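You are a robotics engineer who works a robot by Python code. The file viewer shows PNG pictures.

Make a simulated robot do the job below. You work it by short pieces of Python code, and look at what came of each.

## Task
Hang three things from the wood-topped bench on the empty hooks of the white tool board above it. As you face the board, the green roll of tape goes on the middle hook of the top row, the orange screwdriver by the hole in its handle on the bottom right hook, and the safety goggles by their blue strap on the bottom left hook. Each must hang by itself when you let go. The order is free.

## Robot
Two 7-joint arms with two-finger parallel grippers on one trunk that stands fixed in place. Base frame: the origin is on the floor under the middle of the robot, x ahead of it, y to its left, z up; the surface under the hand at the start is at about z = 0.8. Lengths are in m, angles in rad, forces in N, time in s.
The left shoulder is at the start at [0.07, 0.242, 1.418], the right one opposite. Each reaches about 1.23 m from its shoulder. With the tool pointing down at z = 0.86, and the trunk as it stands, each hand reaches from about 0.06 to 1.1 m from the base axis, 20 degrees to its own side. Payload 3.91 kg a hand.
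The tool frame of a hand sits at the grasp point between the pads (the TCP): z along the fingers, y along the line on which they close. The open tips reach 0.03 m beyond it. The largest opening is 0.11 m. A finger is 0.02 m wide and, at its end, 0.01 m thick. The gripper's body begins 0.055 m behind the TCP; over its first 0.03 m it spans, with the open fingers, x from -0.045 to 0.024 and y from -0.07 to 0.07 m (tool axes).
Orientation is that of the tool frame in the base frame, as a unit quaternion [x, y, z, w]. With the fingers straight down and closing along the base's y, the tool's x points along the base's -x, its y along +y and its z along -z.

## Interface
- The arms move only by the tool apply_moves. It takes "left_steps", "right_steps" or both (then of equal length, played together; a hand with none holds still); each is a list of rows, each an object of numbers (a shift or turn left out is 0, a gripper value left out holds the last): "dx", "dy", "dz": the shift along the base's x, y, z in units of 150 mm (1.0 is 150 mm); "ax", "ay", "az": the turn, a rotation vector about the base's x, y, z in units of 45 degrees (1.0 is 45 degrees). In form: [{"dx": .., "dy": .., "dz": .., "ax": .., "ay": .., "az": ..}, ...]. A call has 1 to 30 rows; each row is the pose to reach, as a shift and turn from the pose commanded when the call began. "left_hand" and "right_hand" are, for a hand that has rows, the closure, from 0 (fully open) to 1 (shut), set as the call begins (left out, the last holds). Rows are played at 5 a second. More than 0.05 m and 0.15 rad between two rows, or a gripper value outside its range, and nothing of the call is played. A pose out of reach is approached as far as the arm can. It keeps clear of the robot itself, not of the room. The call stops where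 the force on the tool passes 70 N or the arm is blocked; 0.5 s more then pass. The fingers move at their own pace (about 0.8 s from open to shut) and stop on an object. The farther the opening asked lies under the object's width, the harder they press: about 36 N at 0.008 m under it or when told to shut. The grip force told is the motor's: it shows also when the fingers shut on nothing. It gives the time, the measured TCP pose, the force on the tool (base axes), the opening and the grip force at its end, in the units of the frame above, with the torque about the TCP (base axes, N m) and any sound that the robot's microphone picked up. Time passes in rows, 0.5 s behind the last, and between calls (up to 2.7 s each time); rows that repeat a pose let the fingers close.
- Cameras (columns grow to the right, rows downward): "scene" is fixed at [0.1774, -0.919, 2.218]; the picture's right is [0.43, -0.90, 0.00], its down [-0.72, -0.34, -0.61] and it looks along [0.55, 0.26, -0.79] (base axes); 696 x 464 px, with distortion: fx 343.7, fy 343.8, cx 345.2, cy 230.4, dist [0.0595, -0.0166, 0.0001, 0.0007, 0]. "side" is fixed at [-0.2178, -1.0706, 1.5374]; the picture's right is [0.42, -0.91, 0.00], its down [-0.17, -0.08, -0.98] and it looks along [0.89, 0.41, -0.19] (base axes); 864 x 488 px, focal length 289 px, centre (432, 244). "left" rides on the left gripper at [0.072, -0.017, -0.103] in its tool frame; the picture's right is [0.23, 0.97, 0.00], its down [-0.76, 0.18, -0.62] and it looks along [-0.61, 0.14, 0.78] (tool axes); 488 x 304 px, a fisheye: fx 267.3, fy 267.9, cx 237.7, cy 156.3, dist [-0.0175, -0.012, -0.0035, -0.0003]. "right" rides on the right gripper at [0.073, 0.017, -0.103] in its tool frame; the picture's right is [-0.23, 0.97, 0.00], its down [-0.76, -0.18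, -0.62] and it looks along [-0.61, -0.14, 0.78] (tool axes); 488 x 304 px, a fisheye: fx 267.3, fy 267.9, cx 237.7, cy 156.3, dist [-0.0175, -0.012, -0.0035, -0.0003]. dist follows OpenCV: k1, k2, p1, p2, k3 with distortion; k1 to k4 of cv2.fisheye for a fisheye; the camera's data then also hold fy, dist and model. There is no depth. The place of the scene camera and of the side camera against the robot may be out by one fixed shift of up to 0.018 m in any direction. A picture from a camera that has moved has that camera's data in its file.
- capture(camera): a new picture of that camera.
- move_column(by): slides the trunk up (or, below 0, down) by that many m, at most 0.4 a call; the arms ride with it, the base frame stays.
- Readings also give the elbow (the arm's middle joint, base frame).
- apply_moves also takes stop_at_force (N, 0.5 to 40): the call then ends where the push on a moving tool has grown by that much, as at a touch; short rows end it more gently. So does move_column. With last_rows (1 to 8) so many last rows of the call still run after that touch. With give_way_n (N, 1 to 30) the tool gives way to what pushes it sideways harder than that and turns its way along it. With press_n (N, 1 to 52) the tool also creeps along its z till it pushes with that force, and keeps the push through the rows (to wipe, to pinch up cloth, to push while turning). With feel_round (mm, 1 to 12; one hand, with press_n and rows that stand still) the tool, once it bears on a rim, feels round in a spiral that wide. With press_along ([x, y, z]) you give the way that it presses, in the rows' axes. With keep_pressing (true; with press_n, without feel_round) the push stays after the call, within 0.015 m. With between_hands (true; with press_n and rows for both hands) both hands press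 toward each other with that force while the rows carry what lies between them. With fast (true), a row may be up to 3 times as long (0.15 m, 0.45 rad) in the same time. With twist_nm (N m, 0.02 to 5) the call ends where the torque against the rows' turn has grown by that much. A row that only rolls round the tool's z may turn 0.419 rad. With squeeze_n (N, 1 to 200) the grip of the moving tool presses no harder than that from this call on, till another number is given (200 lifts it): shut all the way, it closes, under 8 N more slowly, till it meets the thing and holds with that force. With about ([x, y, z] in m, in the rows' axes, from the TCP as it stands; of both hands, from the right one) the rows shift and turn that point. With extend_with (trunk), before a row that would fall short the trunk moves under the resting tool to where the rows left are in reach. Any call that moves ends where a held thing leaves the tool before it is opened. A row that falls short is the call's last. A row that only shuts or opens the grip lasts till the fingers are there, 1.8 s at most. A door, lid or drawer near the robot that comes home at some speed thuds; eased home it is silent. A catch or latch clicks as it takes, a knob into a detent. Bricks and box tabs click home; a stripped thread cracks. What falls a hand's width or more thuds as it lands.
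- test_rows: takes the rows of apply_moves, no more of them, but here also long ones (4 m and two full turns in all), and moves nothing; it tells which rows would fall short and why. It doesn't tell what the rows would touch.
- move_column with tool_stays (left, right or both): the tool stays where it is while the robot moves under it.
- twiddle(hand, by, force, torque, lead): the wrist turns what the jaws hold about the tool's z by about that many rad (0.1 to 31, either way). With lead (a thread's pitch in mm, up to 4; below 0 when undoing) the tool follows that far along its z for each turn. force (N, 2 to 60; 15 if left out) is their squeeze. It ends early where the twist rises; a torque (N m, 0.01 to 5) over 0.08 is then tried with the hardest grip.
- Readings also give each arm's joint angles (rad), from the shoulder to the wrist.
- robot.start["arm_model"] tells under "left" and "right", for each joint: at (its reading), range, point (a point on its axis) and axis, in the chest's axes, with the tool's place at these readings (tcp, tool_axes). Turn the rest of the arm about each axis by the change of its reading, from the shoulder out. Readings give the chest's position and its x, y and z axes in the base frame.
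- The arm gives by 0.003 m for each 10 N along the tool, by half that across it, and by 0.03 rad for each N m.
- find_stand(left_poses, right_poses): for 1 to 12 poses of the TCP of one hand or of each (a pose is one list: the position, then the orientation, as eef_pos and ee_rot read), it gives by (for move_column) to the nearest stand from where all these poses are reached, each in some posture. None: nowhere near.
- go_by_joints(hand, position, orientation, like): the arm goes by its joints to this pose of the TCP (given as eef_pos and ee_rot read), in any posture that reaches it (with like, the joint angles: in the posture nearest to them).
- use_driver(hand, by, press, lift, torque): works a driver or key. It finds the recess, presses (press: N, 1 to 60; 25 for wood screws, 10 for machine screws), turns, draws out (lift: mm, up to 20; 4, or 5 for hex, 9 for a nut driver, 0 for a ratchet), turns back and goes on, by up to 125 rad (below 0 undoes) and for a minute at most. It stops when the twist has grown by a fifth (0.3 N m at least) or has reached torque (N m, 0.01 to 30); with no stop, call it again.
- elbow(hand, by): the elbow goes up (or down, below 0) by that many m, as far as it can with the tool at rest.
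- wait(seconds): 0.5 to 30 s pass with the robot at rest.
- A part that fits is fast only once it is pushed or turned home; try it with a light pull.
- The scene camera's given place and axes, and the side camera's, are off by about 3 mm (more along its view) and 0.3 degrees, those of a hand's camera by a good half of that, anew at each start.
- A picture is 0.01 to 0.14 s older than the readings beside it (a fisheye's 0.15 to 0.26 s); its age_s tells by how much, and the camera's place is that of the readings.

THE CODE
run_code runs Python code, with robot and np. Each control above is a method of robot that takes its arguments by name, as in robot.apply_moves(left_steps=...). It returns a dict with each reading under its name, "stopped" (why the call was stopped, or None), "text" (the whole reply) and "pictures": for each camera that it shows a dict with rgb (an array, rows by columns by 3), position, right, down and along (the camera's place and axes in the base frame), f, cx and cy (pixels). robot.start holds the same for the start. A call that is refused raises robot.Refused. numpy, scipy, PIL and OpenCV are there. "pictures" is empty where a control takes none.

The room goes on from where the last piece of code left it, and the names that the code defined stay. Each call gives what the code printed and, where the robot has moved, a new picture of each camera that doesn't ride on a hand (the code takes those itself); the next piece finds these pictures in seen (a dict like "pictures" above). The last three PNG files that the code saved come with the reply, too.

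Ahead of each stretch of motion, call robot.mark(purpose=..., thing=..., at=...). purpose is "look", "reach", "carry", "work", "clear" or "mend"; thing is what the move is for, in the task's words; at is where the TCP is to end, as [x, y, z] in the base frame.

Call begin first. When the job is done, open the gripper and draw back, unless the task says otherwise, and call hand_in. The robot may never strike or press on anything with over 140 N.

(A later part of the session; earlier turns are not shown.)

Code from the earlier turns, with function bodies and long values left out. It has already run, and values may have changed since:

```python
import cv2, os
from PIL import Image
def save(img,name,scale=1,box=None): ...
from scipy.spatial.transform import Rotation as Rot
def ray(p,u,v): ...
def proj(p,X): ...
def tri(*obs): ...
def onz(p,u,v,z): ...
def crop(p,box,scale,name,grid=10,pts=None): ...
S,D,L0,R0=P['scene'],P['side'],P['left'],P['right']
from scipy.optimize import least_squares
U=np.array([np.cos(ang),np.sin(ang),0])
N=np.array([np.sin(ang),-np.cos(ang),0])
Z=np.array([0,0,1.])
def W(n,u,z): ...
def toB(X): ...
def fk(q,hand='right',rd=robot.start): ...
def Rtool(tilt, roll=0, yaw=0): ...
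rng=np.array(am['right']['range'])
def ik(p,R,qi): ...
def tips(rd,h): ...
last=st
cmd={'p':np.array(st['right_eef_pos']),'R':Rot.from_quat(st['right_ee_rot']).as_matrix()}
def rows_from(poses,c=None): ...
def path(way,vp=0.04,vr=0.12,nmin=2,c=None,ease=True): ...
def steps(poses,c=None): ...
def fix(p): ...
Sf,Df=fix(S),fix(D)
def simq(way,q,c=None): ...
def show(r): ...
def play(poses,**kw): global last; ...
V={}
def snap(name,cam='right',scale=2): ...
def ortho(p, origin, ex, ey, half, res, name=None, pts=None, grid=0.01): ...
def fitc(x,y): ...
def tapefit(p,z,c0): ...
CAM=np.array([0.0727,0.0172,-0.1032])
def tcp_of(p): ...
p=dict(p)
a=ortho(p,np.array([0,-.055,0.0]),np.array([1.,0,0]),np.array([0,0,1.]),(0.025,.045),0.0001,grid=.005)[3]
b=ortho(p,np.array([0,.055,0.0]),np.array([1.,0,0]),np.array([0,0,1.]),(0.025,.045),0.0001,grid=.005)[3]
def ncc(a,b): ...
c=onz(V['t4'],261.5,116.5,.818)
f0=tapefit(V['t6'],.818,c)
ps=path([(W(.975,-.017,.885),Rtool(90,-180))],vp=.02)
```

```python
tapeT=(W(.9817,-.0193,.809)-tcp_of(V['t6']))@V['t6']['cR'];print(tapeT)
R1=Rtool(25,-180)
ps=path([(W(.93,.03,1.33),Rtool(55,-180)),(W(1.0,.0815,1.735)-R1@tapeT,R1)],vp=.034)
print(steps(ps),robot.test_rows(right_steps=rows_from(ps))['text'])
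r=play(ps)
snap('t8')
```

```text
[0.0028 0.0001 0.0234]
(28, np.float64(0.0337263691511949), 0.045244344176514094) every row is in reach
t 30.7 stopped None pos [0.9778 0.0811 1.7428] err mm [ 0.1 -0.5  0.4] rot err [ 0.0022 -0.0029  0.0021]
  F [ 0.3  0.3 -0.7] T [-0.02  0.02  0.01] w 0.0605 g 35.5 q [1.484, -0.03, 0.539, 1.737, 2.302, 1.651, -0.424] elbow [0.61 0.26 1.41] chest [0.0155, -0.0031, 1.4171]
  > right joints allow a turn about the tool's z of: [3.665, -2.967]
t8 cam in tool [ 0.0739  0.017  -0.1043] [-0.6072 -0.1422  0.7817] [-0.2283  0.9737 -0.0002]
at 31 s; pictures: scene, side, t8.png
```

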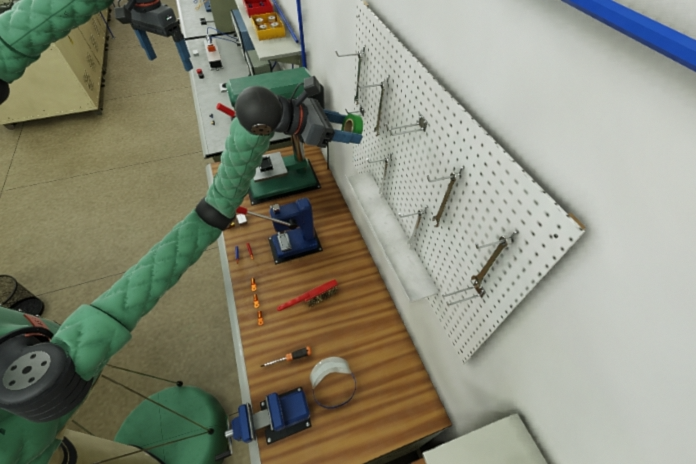

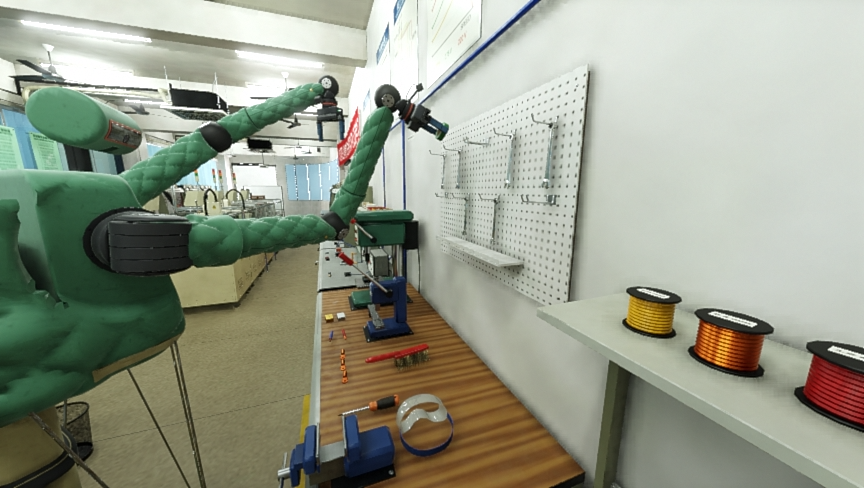

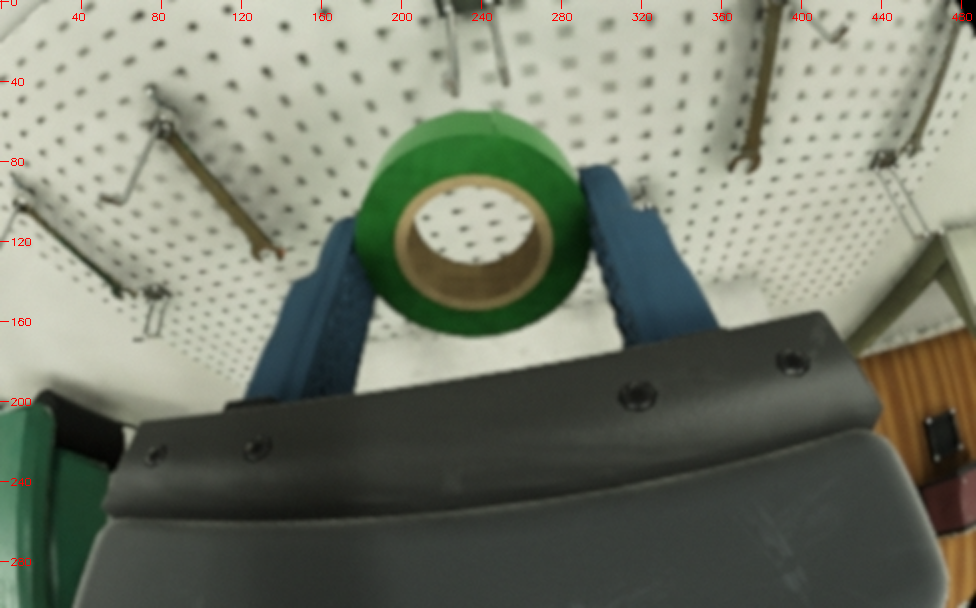

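```python
snap('s8','scene',0);snap('d8','side',0)
hk=np.array([W(n,u,z) for u in(.0713,.0918) for n,z in((1.089,1.719),(1.097,1.7025),(1.178,1.697))])
tc=tcp_of(V['t8'])+cmd['R']@tapeT
ring=np.array([tc+cmd['R']@np.array([.031*np.cos(a),.031*np.sin(a),z]) for a in np.linspace(0,2*np.pi,12,endpoint=False) for z in(-.009,.009)])
crop(V['t8'],(200,0,280,65),12,'a.png',10,proj(V['t8'],hk))
crop(V['s8'],(330,100,440,150),11,'b.png',10,proj(V['s8'],np.r_[hk,ring]))
crop(V['d8'],(420,112,500,155),14,'c.png',10,proj(V['d8'],np.r_[hk,ring]))
```

```text
at 31 s; pictures: a.png, b.png, c.png
```

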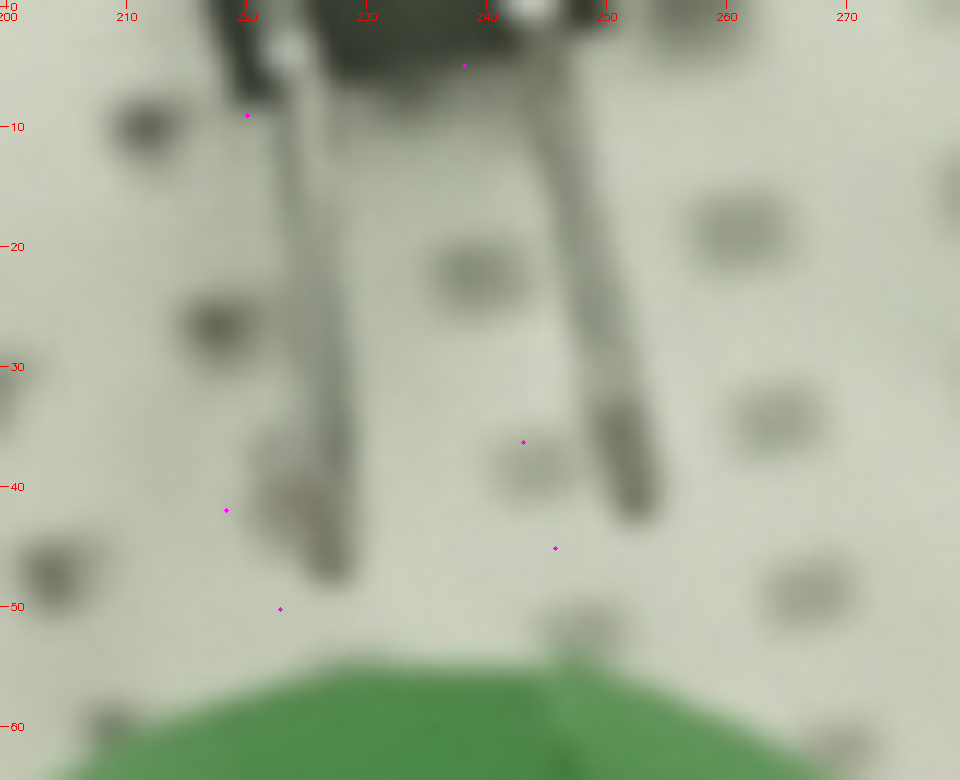

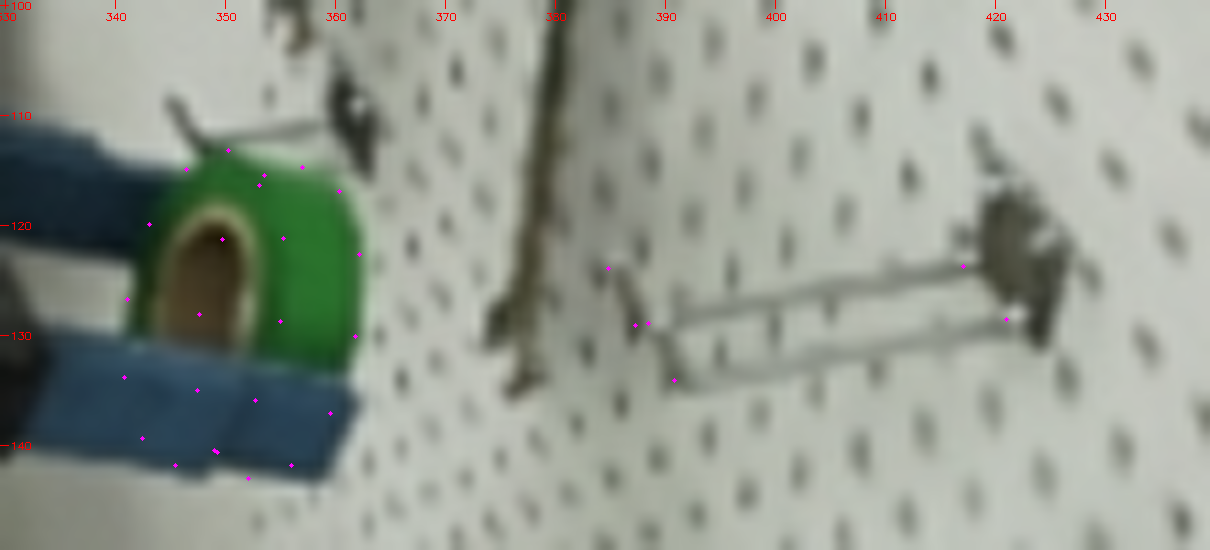

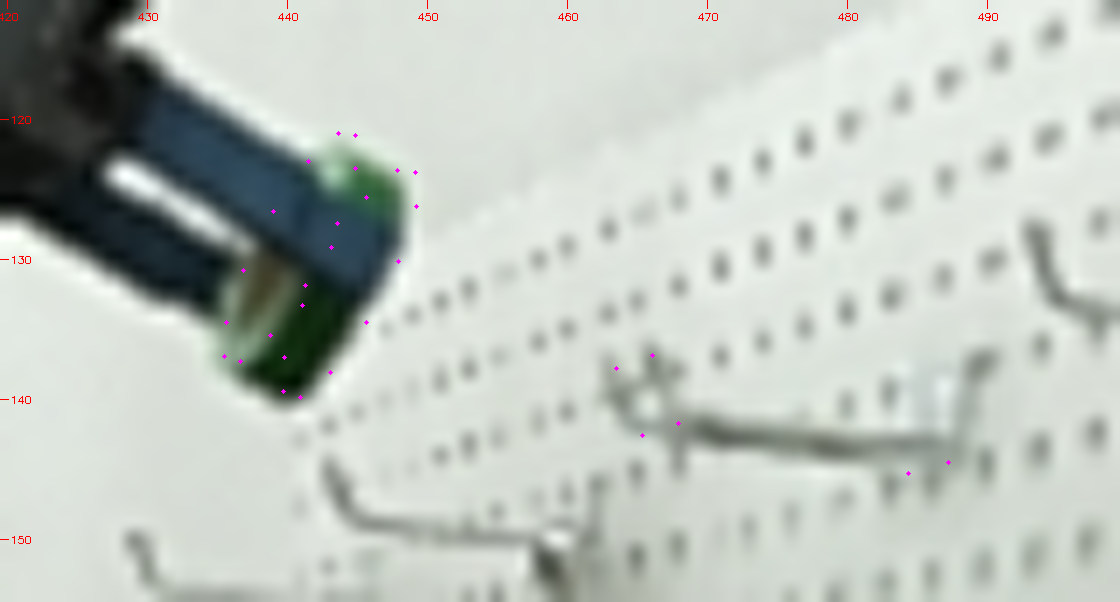

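```python
def triw(*obs):
    X0,_=tri(*[o[:3] for o in obs])
    f=lambda X:np.concatenate([(proj(o[0],X)-np.array(o[1:3]))*(o[3] if len(o)>3 else 1) for o in obs])
    r=least_squares(f,X0);return r.x,r.fun.round(1)
H={}
for k,h,s,d in [('Lb',(226.8,46.5),(388,129),(464.8,142.5)),('Rb',(252.3,41),(391.6,134.6),(467.5,142)),('Lt',(223.3,40),(385.7,124.3),(463,137.5)),('Rt',(250.7,34),(389,129.7),(466,136.7)),('Rr',(244.3,1),(423,129),(487.5,143.6))]:
    H[k],e=triw((V['t8'],*h),(V['s8'],*s),(V['d8'],d[0]+.6,d[1]-.8));print(k,toB(H[k]),e)
```

```text
Lb [1.0965 0.0875 1.706 ] [-0.   0.1 -0.  -0.1  0.4 -0.3]
Rb [1.0963 0.0651 1.7059] [-0.   0.3  0.2 -0.1  0.5 -0.7]
Lt [1.0879 0.0873 1.7209] [-0.  -0.2 -0.4  0.1  0.2  0.3]
Rt [1.0873 0.0649 1.7212] [-0.  -0.1 -0.   0.1 -0.1  0. ]
Rr [1.1778 0.0637 1.7009] [ 0.  -0.2 -0.3  0.   0.2  0.4]
at 31 s; pictures: none, as the robot has not moved
```

```python
def tp_(n,u,z,t):
    R=Rtool(t,-180);return (W(n,u,z)-R@tapeT,R)
uh=.0763
ps=path([tp_(1.060,uh,1.743,36),tp_(1.078,uh,1.731,38)],vp=.018,vr=.06)
print(steps(ps),robot.test_rows(right_steps=rows_from(ps))['text'])
r=play(ps)
snap('t9',scale=0);snap('s9','scene',0);snap('d9','side',0)
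hk=np.array(list(H.values()))
print(toB(tcp_of(V['t9'])+cmd['R']@tapeT))
crop(V['t9'],(160,20,320,180),6,'a.png',10,proj(V['t9'],hk))
crop(V['s9'],(350,95,440,150),12,'b.png',10)
crop(V['d9'],(430,112,500,155),14,'c.png',10)
```

```text
(7, np.float64(0.01704591287029999), 0.050906422495348144) every row is in reach
t 32.6 stopped None pos [1.0568 0.0752 1.7441] err mm [-1.  -1.2  0.9] rot err [ 0.0025 -0.0023 -0.0047]
  F [-0.4 -0.8 -0.3] T [0.04 0.01 0.02] w 0.0605 g 35.8 q [1.599, 0.056, 0.6, 1.443, 2.229, 1.712, -0.356] elbow [0.64 0.22 1.46] chest [0.0162, -0.0034, 1.4174]
  > right joints allow a turn about the tool's z of: [3.491, -2.967]
t9 cam in tool [ 0.0731  0.0157 -0.104 ] [-0.6075 -0.1409  0.7818] [-0.226   0.9741 -0.    ]
[1.0762 0.0764 1.7325]
at 33 s; pictures: scene, side, a.png, b.png, c.png
```

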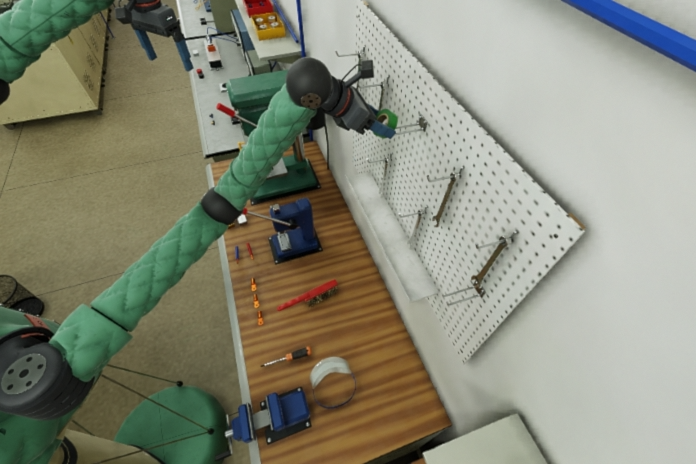

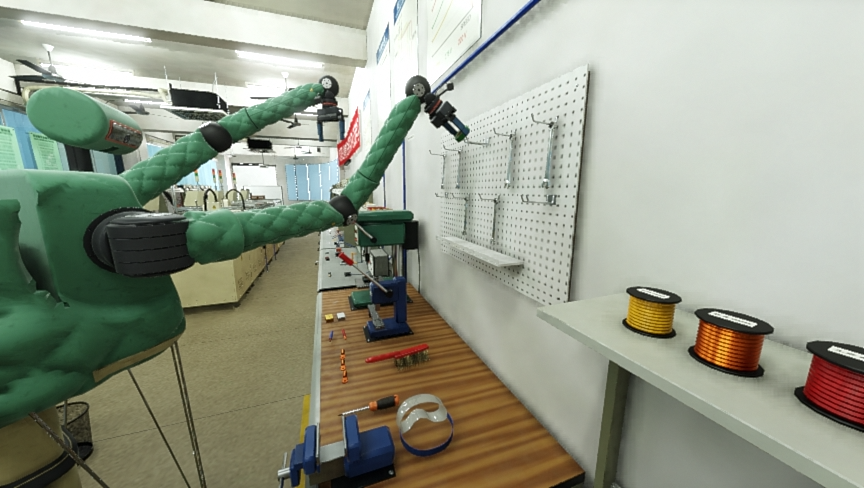

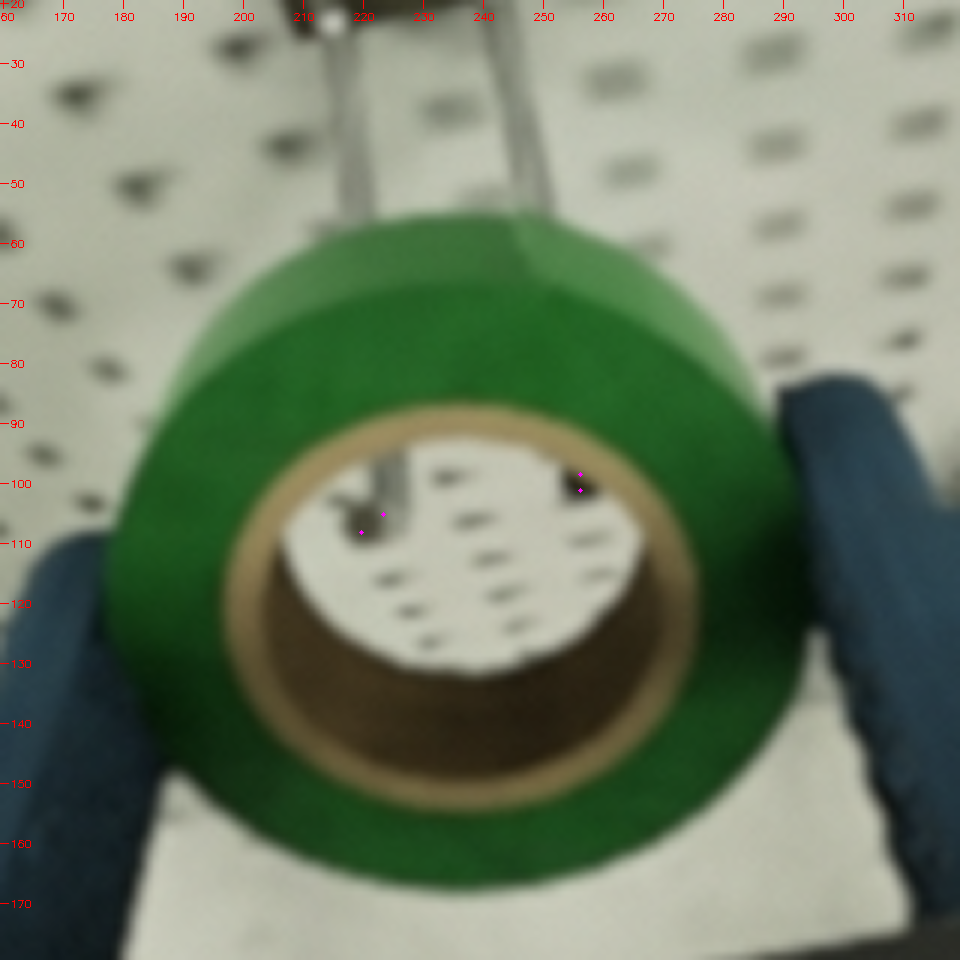

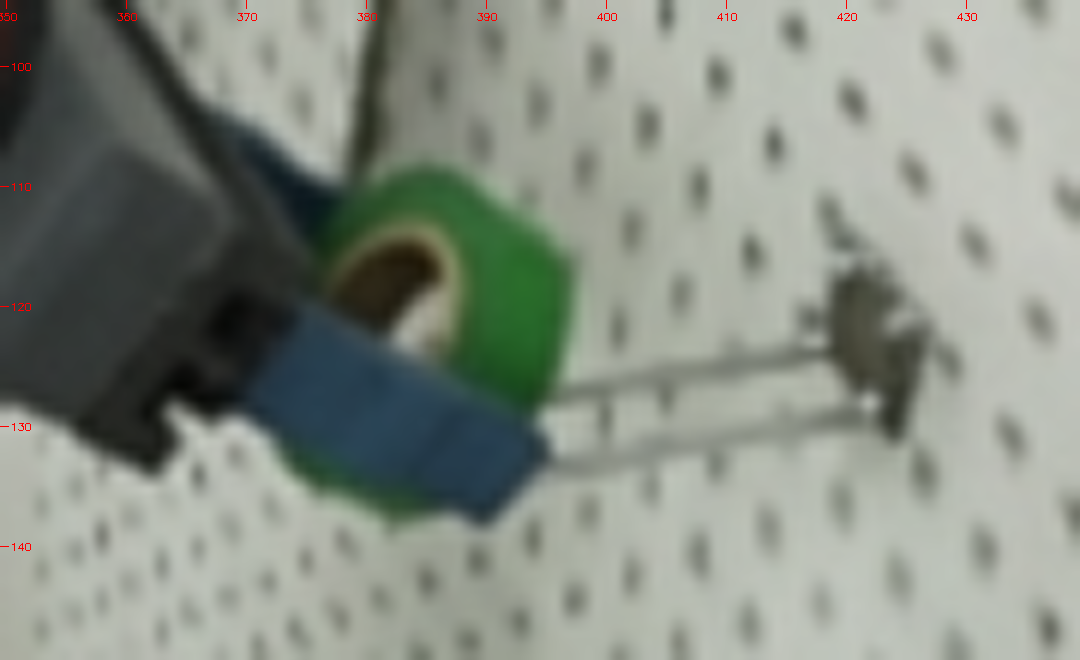

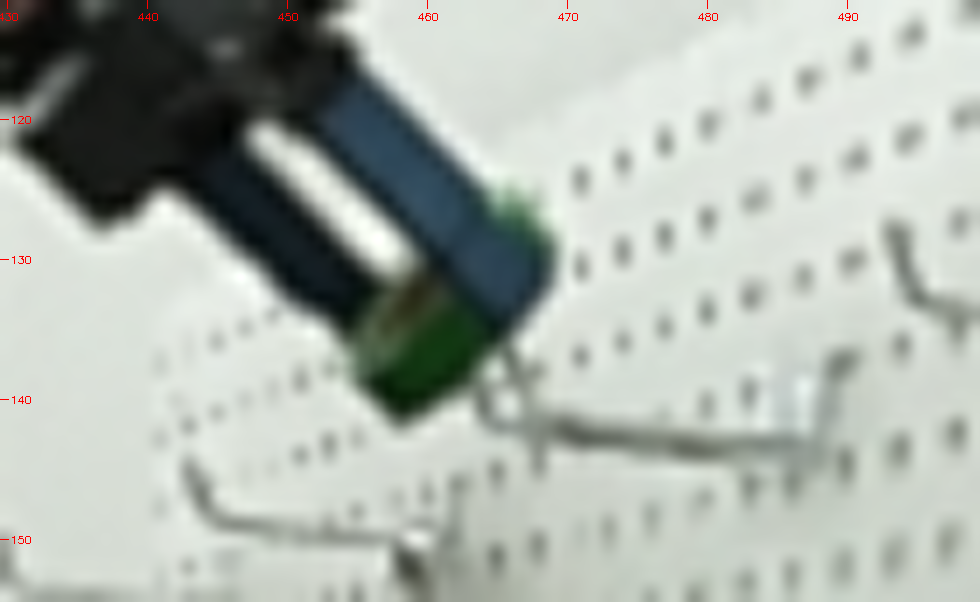

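```python
ps=path([tp_(1.085,uh,1.7235,38),tp_(1.092,uh,1.7145,35),tp_(1.100,uh,1.708,28),tp_(1.113,uh,1.7045,17),tp_(1.136,uh,1.701,6),tp_(1.141,uh,1.694,4)],vp=.005,vr=.05)
print(steps(ps),robot.test_rows(right_steps=rows_from(ps))['text'])
r=play(ps,stop_at_force=6)
snap('t10',scale=0);snap('s10','scene',0);snap('d10','side',0)
print(toB(tcp_of(V['t10'])+cmd['R']@tapeT))
crop(V['t10'],(160,40,320,200),5,'a.png',10,proj(V['t10'],hk))
crop(V['s10'],(350,95,440,150),10,'b.png',10)
crop(V['d10'],(430,112,500,165),12,'c.png',10)
```

```text
(20, np.float64(0.005278395698855916), 0.04811464523322378) every row is in reach
t 37.1 stopped None pos [1.1159 0.0761 1.6946] err mm [-1.6 -0.3  1.7] rot err [-0.0007 -0.0044  0.0016]
  F [-0.4 -0.5  1.7] T [-0.   -0.07 -0.01] w 0.0605 g 36.2 q [1.332, 0.063, 0.62, 1.609, 2.595, 1.11, -0.37] elbow [0.64 0.21 1.32] chest [0.0157, -0.0031, 1.4193]
  > right joints allow a turn about the tool's z of: [5.061, -3.142]
t10 cam in tool [ 0.0732  0.016  -0.1041] [-0.6059 -0.1374  0.7836] [-0.2265  0.9739 -0.0043]
[1.1382 0.077  1.6959]
at 37 s; pictures: scene, side, a.png, b.png, c.png
```

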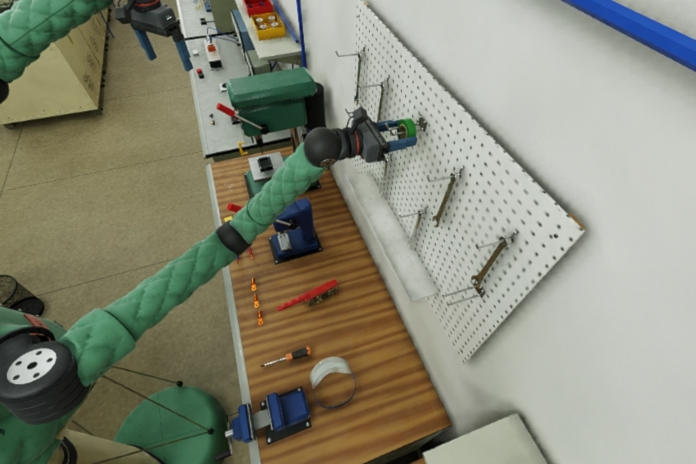

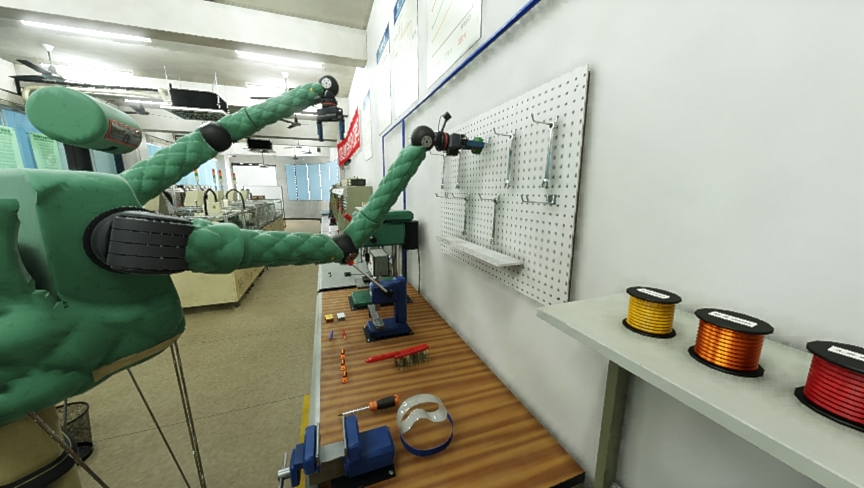

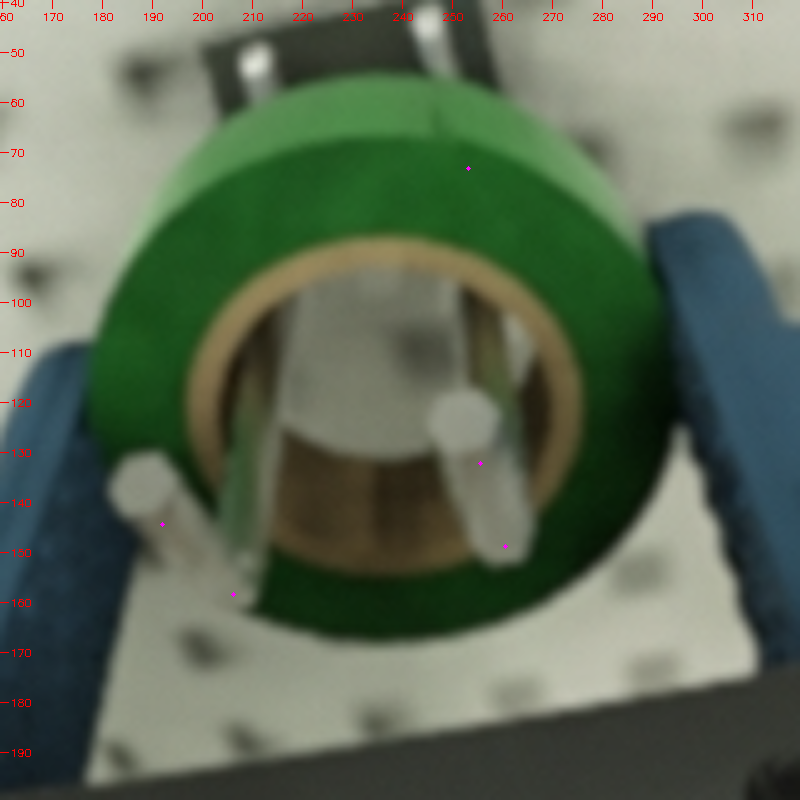

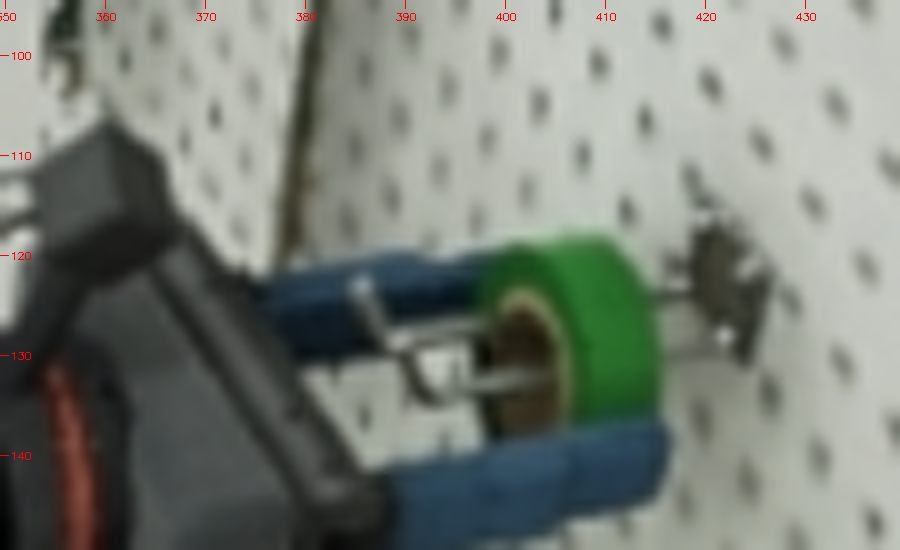

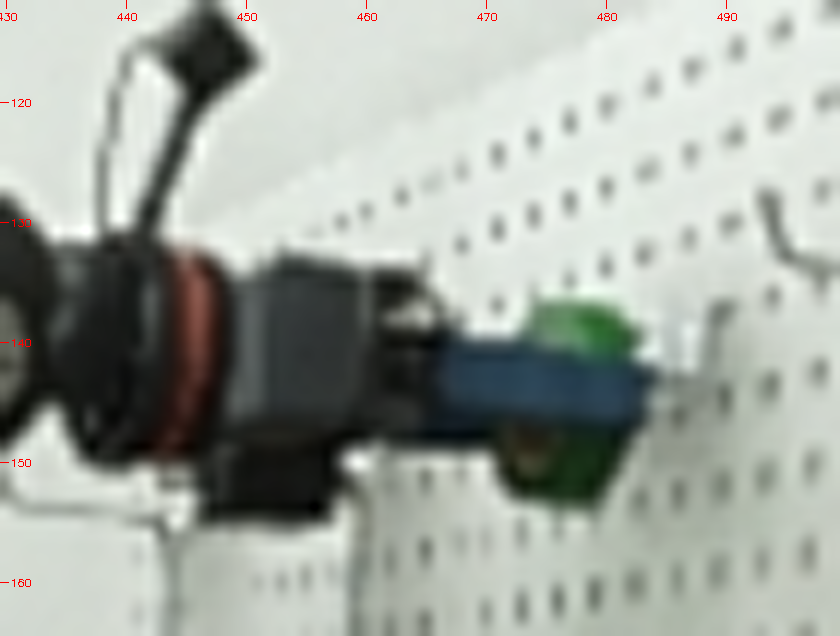

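```python
for k,a,b,c_ in [('Lt',(223.3,39),(219.5,107),(188,137)),('Rt',(250.7,33.5),(256,100.3),(252.3,124)),('Lb',(226.8,46.5),(224,105.5),(206,157.5)),('Rb',(252.3,41),(256.5,98),(260.5,147.5))]:
    X,e=triw((V['t8'],*a,.5),(V['t9'],*b),(V['t10'],*c_));print(k,toB(X),e)
robot.mark(purpose='clear',thing='green roll of tape',at=W(1.02,uh,1.695).tolist())
r=play([(cmd['p'],cmd['R'])],right_hand=0.22)
r=play(path([(W(1.02,uh,1.695),Rtool(6,-180))],vp=.025))
snap('t11')
robot.mark(purpose='reach',thing='orange screwdriver',at=W(.74,-.04,.833).tolist())
ps=path([(W(.90,.04,1.5),Rtool(25,-180)),(W(.735,-.03,.97),Rtool(72,-180))])
print(steps(ps),robot.test_rows(right_steps=rows_from(ps))['text'])
r=play(ps,right_hand=0.4)
snap('k1')
```

```text
Lt [1.0865 0.0869 1.7252] [-0.4 -1.1 -0.6  0.4  0.4  0.1]
Rt [1.0858 0.0651 1.7257] [-0.5 -1.3 -0.6  0.2  0.4  0.2]
Lb [1.0956 0.087  1.7073] [ 0.1 -0.2 -0.2  0.1  0.1  0. ]
Rb [1.0966 0.065  1.7064] [-0.  -0.1 -0.2  0.   0.1  0. ]
t 38.3 stopped None pos [1.1151 0.0767 1.6951] err mm [-2.3  0.3  2.2] rot err [-0.0013 -0.0031 -0.0015]
  F [-0.9 -0.4  0.1] T [-0.   -0.03 -0.01] w 0.0854 g 0.1 q [1.333, 0.063, 0.62, 1.607, 2.594, 1.112, -0.368] elbow [0.64 0.21 1.32] chest [0.0162, -0.0031, 1.4193]
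  > right joints allow a turn about the tool's z of: [5.061, -3.142]
t 40.5 stopped None pos [1.0194 0.0756 1.6977] err mm [-0.6 -0.7  2.7] rot err [-0.0012 -0.0044 -0.0002]
  F [ 0.   0.  -0.5] T [-0.01  0.04  0.03] w 0.0854 g 0.0 q [1.304, -0.026, 0.585, 1.826, 2.541, 1.278, -0.424] elbow [0.6  0.24 1.31] chest [0.0158, -0.0035, 1.4187]
  > right joints allow a turn about the tool's z of: [2.094, -3.142]
t11 cam in tool [ 0.0731  0.0149 -0.1034] [-0.6065 -0.1426  0.7822] [-0.2282  0.9737  0.0004]
(22, np.float64(0.04048498363739296), 0.057836502867834844) right hand would fall short: row 20, 21, 22 (row 20: the arm would meet the robot's body; short by 0.005 m and 0.0 rad; another posture of the arm reaches the last pose; with extend_with the robot looks for a place from which the rows are in reach)
t 45.7 stopped None pos [ 0.7416 -0.0268  1.0202] err mm [ 6.6  3.2 50.2] rot err [-0.0002 -0.0731 -0.0028]
  F [0.6 0.3 0.3] T [ 0.    0.   -0.04] w 0.0664 g 0.1 q [0.188, -0.162, 0.71, 2.285, 2.869, 1.908, -0.105] elbow [0.27 0.01 0.9 ] chest [0.0116, -0.0024, 1.4192]
  > right hand out of reach, approached as far as the arm can: row 20 (row 20: the arm would meet the robot's body; short by 0.006 m and 0.017 rad)
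  > right joints allow a turn about the tool's z of: [0.0, -2.793]
k1 cam in tool [ 0.072   0.0161 -0.104 ] [-0.6097 -0.141   0.7799] [-0.228   0.9736 -0.0022]
at 46 s; pictures: scene, side, t11.png, k1.png
```

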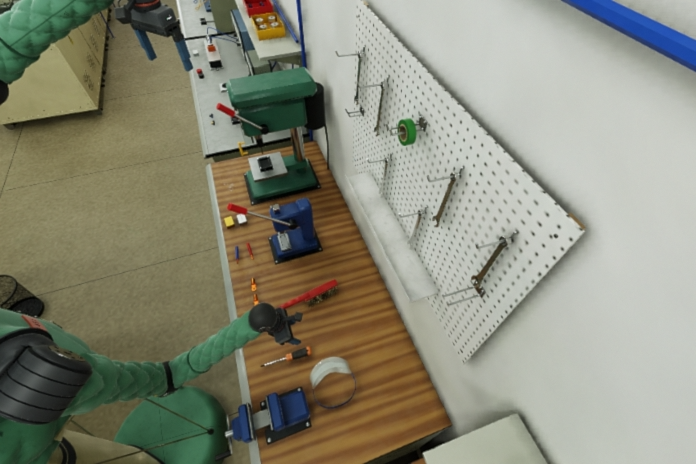

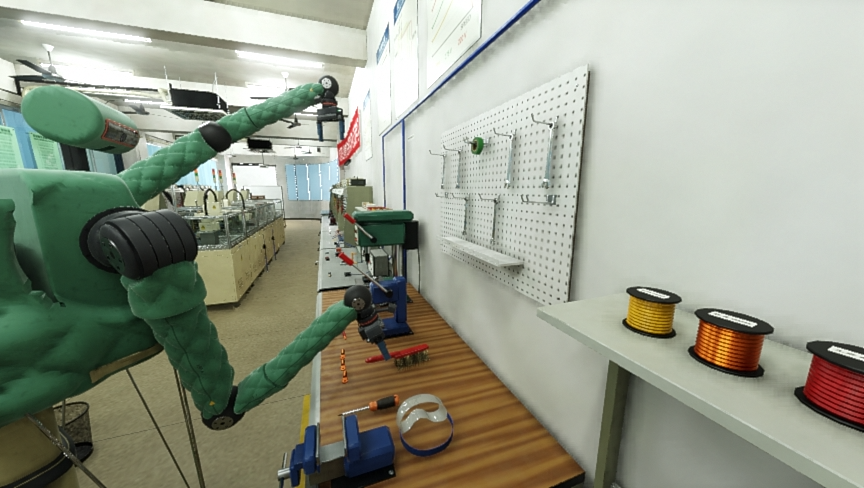

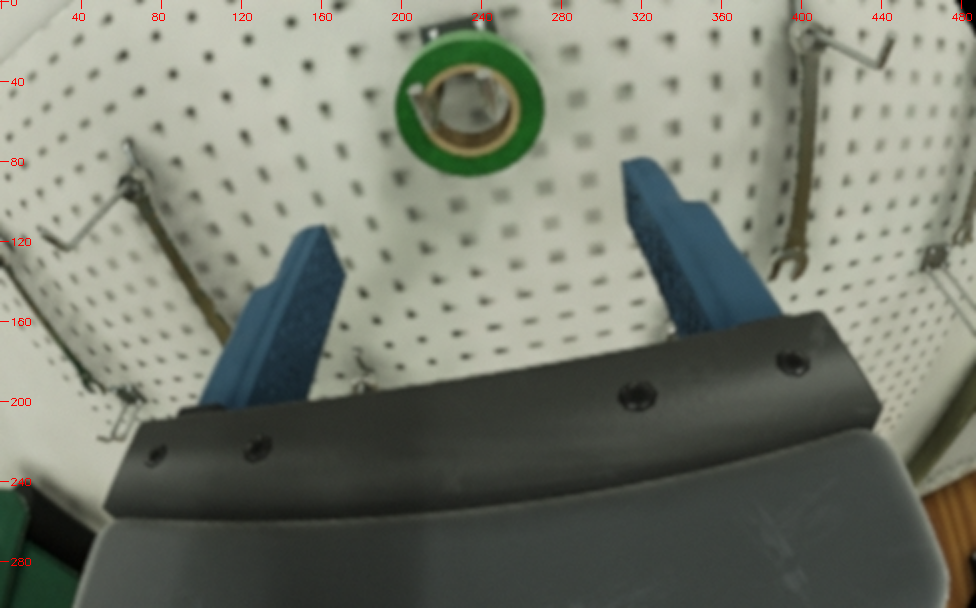

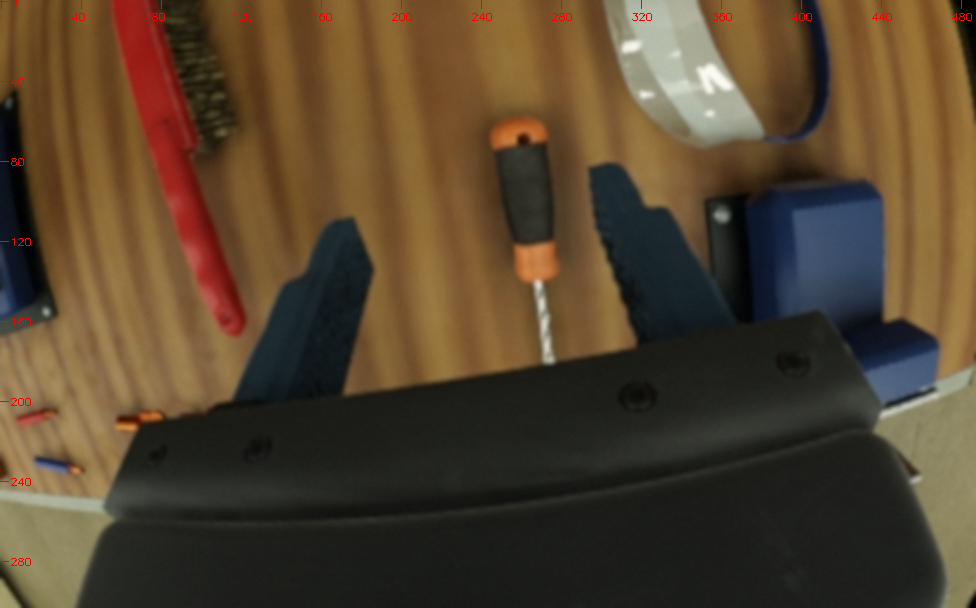

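```python
cmd['p']=np.array(last['right_eef_pos']);cmd['R']=Rot.from_quat(last['right_ee_rot']).as_matrix()
print(toB(ps[19][0]),toB(cmd['p']),'cam',toB(V['k1']['position']))
X,e=triw((V['k1'],261,69.3),(Sf,307.3,349.7),(Df,395,397));print(toB(X),e)
def bright(p,g=.6):
    p=dict(p);p['rgb']=np.clip((p['rgb']/255.)**g*255,0,255).astype(np.uint8);return p
crop(bright(V['k1']),(235,50,290,100),16,'a.png',10)
_=ortho(bright(V['k1']),W(.72,-.04,.815),-U,N,(.04,.085),.0002,'b.png')
_=ortho(bright(V['k1']),W(.80,-.19,.85),-U,N,(.12,.1),.0003,'c.png',grid=.02)
```

```text
[ 0.7412 -0.0257  1.0113] [ 0.7416 -0.0268  1.0202] cam [ 0.7689 -0.043   1.1437]
[ 0.7773 -0.0453  0.8272] [-0.1  0.1 -0.   0.5  0.4 -0.2]
at 46 s; pictures: a.png, b.png, c.png
```

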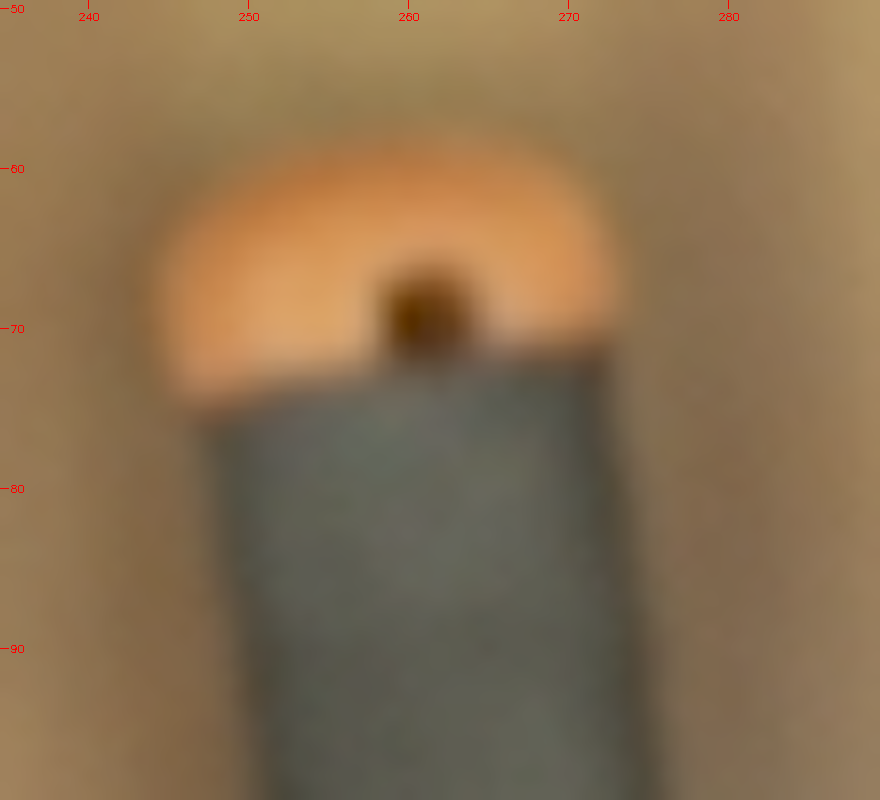

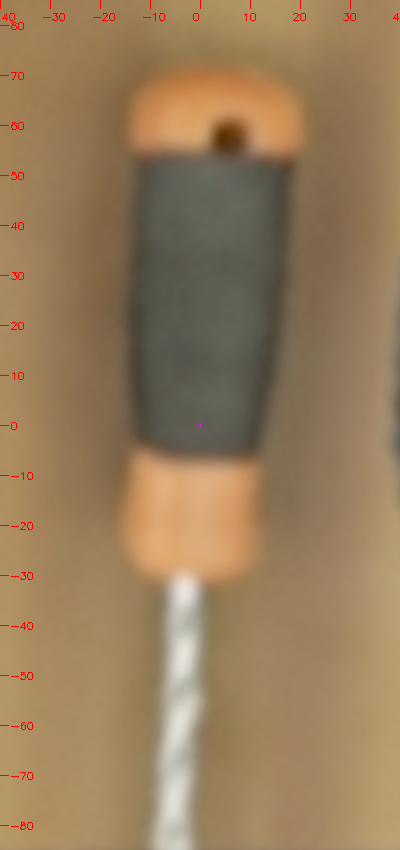

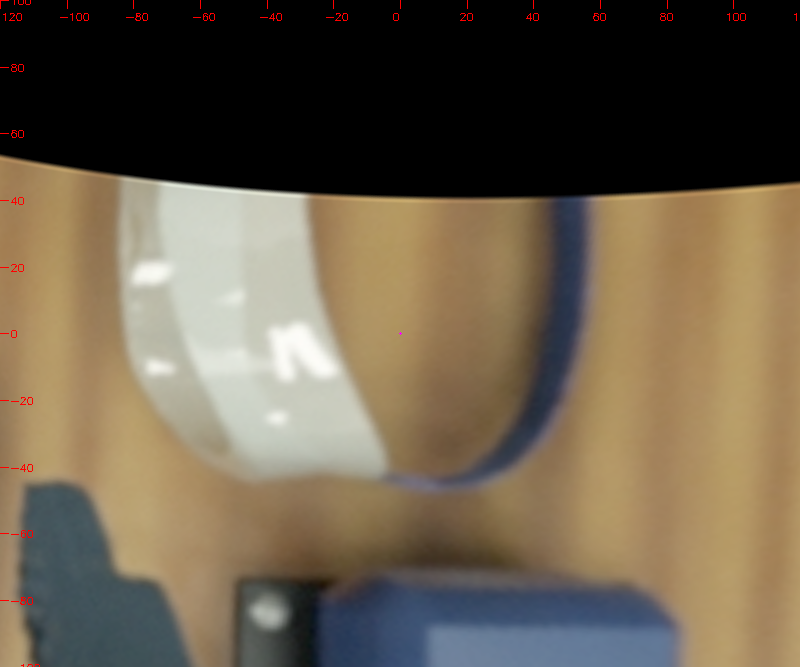

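```python
def ik_el(p,R,qi,zel):
    def f(q):
        P_,R_,pts=fk(q,rd=last);return np.r_[(P_-p)*10,Rot.from_matrix(R_@R.T).as_rotvec()*3,(pts[3][2]-zel)*.5]
    r=least_squares(f,np.clip(qi,rng[:,0]+1e-3,rng[:,1]-1e-3),bounds=(rng[:,0],rng[:,1]));return r.x,np.linalg.norm(r.fun[:6])
qn=np.array(last['right_joint angles'])
print('fk err',toB(fk(qn,rd=last)[0]-cmd['p']))
# screwdriver axis from the picture
a=onz(V['k1'],258.4,67,.816);b=onz(V['k1'],273.5,178,.811);print(toB(a),toB(b),np.degrees(np.arctan2(toB(a-b)[1],toB(a-b)[0])))
Rg=Rtool(70,-180,-3.6);pg=W(.738,-.041,.915)
for zel in(1.0,1.1,1.2,1.3,1.4):
    q,e=ik_el(pg,Rg,qn,zel)
    tr=np.array([toB(fk(qn+(q-qn)*s,rd=last)[0]) for s in np.linspace(0,1,11)])
    print(zel,q.round(2),round(e,4),toB(fk(q,rd=last)[2][3]).round(2),tr.min(0),tr.max(0))
for p_,R_ in[(W(1.05,-.28,1.53),Rtool(45,-180)),(W(1.12,-.28,1.47),Rtool(-14,-180))]:
  for zel in(1.1,1.2,1.3,1.4,1.5):
    q,e=ik_el(p_,R_,np.array([1.2,.2,.8,1.6,2.3,1.5,-.4]),zel);print(zel,q.round(2),round(e,4),toB(fk(q,rd=last)[2][3]).round(2))
```

```text
fk err [-0.0083 -0.0059  0.0073]
[ 0.7811 -0.0431  0.816 ] [ 0.636  -0.0341  0.811 ] -3.5277763643414435
1.0 [ 0.35 -0.4   1.01  2.14  2.72  1.6  -0.33] 0.0011 [0.23 0.14 0.95] [ 0.7332 -0.0448  0.915 ] [ 0.7457 -0.0327  1.0275]
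1.1 [ 0.35 -0.4   1.02  2.14  2.72  1.6  -0.33] 0.0033 [0.23 0.14 0.95] [ 0.7332 -0.0448  0.9151] [ 0.7459 -0.0327  1.0275]
1.2 [ 0.35 -0.4   1.02  2.14  2.72  1.6  -0.33] 0.0055 [0.23 0.14 0.95] [ 0.7332 -0.0449  0.9151] [ 0.746  -0.0327  1.0275]
1.3 [ 0.35 -0.4   1.02  2.14  2.72  1.6  -0.33] 0.0077 [0.23 0.14 0.95] [ 0.7332 -0.045   0.9152] [ 0.7461 -0.0327  1.0275]
1.4 [ 0.35 -0.4   1.02  2.14  2.72  1.6  -0.33] 0.01 [0.23 0.14 0.95] [ 0.7332 -0.0451  0.9153] [ 0.7462 -0.0327  1.0275]
1.1 [ 1.09  0.59  0.74  1.67  2.86  1.98 -0.46] 0.004 [ 0.73 -0.08  1.25]
1.2 [ 1.09  0.59  0.74  1.67  2.86  1.98 -0.46] 0.0013 [ 0.73 -0.08  1.25]
1.3 [ 1.26  0.45  0.86  1.67  2.6   1.89 -0.68] 0.0 [0.73 0.01 1.3 ]
1.4 [ 1.49  0.3   1.04  1.67  2.31  1.71 -0.9 ] 0.0 [0.71 0.09 1.4 ]
1.5 [ 1.7   0.2   1.21  1.67  2.11  1.52 -1.04] 0.0 [0.69 0.13 1.5 ]
1.1 [-0.65  1.24  0.93  1.72  2.86  0.64  1.44] 0.0328 [ 0.53 -0.55  1.29]
1.2 [-0.71  1.26  0.96  1.72  2.86  0.64  1.47] 0.018 [ 0.53 -0.55  1.3 ]
1.3 [-0.77  1.27  1.    1.72  2.86  0.65  1.5 ] 0.0024 [ 0.53 -0.55  1.31]
1.4 [-1.15  1.32  1.26  1.72  2.81  0.69  1.69] 0.0003 [ 0.53 -0.57  1.37]
1.5 [-1.15  1.32  1.26  1.72  2.81  0.69  1.69] 0.0014 [ 0.53 -0.57  1.37]
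at 46 s; pictures: none, as the robot has not moved
```

```python
def wrap(a): return (a+np.pi)%(2*np.pi)-np.pi
def swivel(pts):
    s,e,w=pts[1],pts[3],pts[5];d=(w-s)/np.linalg.norm(w-s)
    dn=-Z+d*(d@Z);dn/=np.linalg.norm(dn);lf=np.cross(d,dn)
    return np.arctan2((e-s)@lf,(e-s)@dn)   # 0 down, + left
def ik_sw(p,R,qi,sw,dz=0):
    def f(q):
        P_,R_,pts=fk(q,rd=last);return np.r_[(P_+Z*dz-p)*10,Rot.from_matrix(R_@R.T).as_rotvec()*3,wrap(swivel(pts)-sw)]
    r=least_squares(f,qi,method='lm');return r.x,np.linalg.norm(r.fun)
def scan(p,R,dz=0,name=''):
    sws=np.arange(-120,151,10);res={}
    for seq in(sws[sws>=30],sws[sws<30][::-1]):
        q=np.array([0.9,0,0.9,1.7,2.4,1.5,-.4]) if seq[0]==30 else res[30].copy()
        for s in seq:
            q,e=ik_sw(p,R,q,np.deg2rad(s),dz);res[s]=q.copy() if e<1e-3 else q+np.nan*0 if False else q.copy()
            if e>1e-3: res[s][3]=9
            if e>1e-3 and s==30: res[s][3]=q[3]
    lines=['','']
    for s in sws:
        q=res[s].copy();q[4:]=wrap(q[4:])
        if q[5]<0: q[4:]=wrap(np.array([q[4]+np.pi,-q[5],q[6]+np.pi]))
        qb=q.copy();qb[4:]=wrap(np.array([q[4]+np.pi,-q[5],q[6]+np.pi]))
        for i,x in enumerate((q,qb)):
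            bad=np.where((x<rng[:,0])|(x>rng[:,1]))[0];lines[i]+=('  . ' if not len(bad) else ' %2s '%''.join(str(b+1) for b in bad)[:2])
    print('%-12s A'%name,lines[0]);print(' '*12,'B',lines[1]);return res
print(' '*14,''.join('%4d'%s for s in np.arange(-120,151,10)),np.degrees(swivel(fk(qn,rd=last)[2])))
KP={'now':(cmd['p'],cmd['R']),'pre':(pg,Rg),'grasp':(W(.738,-.041,.833),Rg),'up':(W(.9,-.2,1.25),Rtool(55,-180)),'h42':(W(1.05,-.28,1.53),Rtool(45,-180)),'h15':(W(1.08,-.28,1.49),Rtool(15,-180)),'h-14':(W(1.12,-.28,1.47),Rtool(-14,-180)),
'gog-90':(W(.84,-.14,.86),Rtool(90,-90)),'gogh-90':(W(1.1,.47,1.38),Rtool(10,-90)),'gog+90':(W(.84,-.14,.86),Rtool(90,90)),'gogh+90':(W(1.1,.47,1.38),Rtool(10,90))}
RS={k:scan(*v,name=k) for k,v in KP.items()}
```

```text
-120-110-100 -90 -80 -70 -60 -50 -40 -30 -20 -10   0  10  20  30  40  50  60  70  80  90 100 110 120 130 140 150 15.60048014512779
now          A   .   .   .   .   .   .   .   .   .   .   5   5   5   5   .   .   2   2   2   2   2   2   2   .   .   .   .   3 
             B   .   .   .   .   .   .   .   .   .   .   .   .   .   7   .   .   2   2   2   2   2   2   2   .   .   .   .   3 
pre          A   .   .   .   .   .   .   .   .   .   5   5   5   5   5   .   .   2   2   2   2   2   2   2   .   .   .   3   3 
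             B   .   .   .   .   .   .   .   .   .   .   .   .   .   7   7   .   2   2   2   2   2   2   2   .   .   .   3   3 
grasp        A   .   .   .   .   .   .   .   .   5   5   5   5   5   5   5   .   2   2   2   2   2   2   .   .   .   .   3   3 
             B   .   .   .   .   .   .   .   .   .   .   .   .   .   7   7   .   2   2   2   2   2   2   .   .   .   .   3   3 
up           A   1   1   1   1   .   .   .   .   .   .   .  56  56  56  56   .   .   .   .   .   .   .   .   .   .   .   .   . 
             B   1   1   1   1   .   .   .   .   .   .   .  67  67   6   6   .   .   .   .   .   .   .   .   .   .   .   .   . 
h42          A  13  13  13   1   1   1   .   .   .   .   .   .   5   5   5   .   .   .   .   .   .   .   .   .   .   .   .   . 
             B  13  13  13   1   1   1   .   .   .   .   .   7   7   .   .   .   .   .   .   .   .   .   .   .   .   .   .   . 
h15          A   1   1   1   1   1   .   .   .   .   .   .   .   5   5   5   5   5   5   5   .   .   .   .   .   .   .   .   . 
             B   1   1   1   1   1   .   .   .   .   .   .   7   7   .   .   .   .   .   .   .   .   .   .   .   .   .   .   . 
h-14         A   1   1   1   1   .   5   5   5   5   5   5   5   .   .   .   .   .   .   .   .   .   5   5   5   5   5   5   5 
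             B   1   1   1   1   .   .   .   .   .   .   .   7   .   .   .   .   .   .   .   .   .   .   .   .   .   .   .   . 
gog-90       A   .   .   .   .   .   .   .   .   .   .   .   5   5   5   .   .   .   .   .   .   .   .   .   .   .   .   .   3 
             B   .   .   .   .   .   .   .   .   .   .   .   .   .   .   .   .   .   .   .   .   .   .   .   .   .   .   .   3 
gogh-90      A   .   .   7  57   5   5   5   .   .   .   .   .   .   .   .   .   .   .   2   2   2   2   2   2   2   .   .   3 
             B   .   .   .   .   .   .   .   .   .   .   .   .   .   .   .   .   .   .   2   2   2   2   2   2   2   .   .   3 
gog+90       A   .   .   .   .   .   .   .   .   .   .   .   5   5   5   .   .   .   .   .   .   .   .   .   .   .   .   .   3 
             B   .   .   .   .   .   .   .   .   .   .   .   .   .   .   .   .   .   .   .   .   .   .   .   .   .   .   .   3 
gogh+90      A   .   .   .   5   5   5   5   .   .   .   .   .   .   .   .   .   .   .   2   2   2   2   2   2   2   .   .   3 
             B   .   .   7   7   .   .   .   .   .   .   .   .   .   .   .   .   .   .   2   2   2   2   2   2   2   .   .   3
at 46 s; pictures: none, as the robot has not moved
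```

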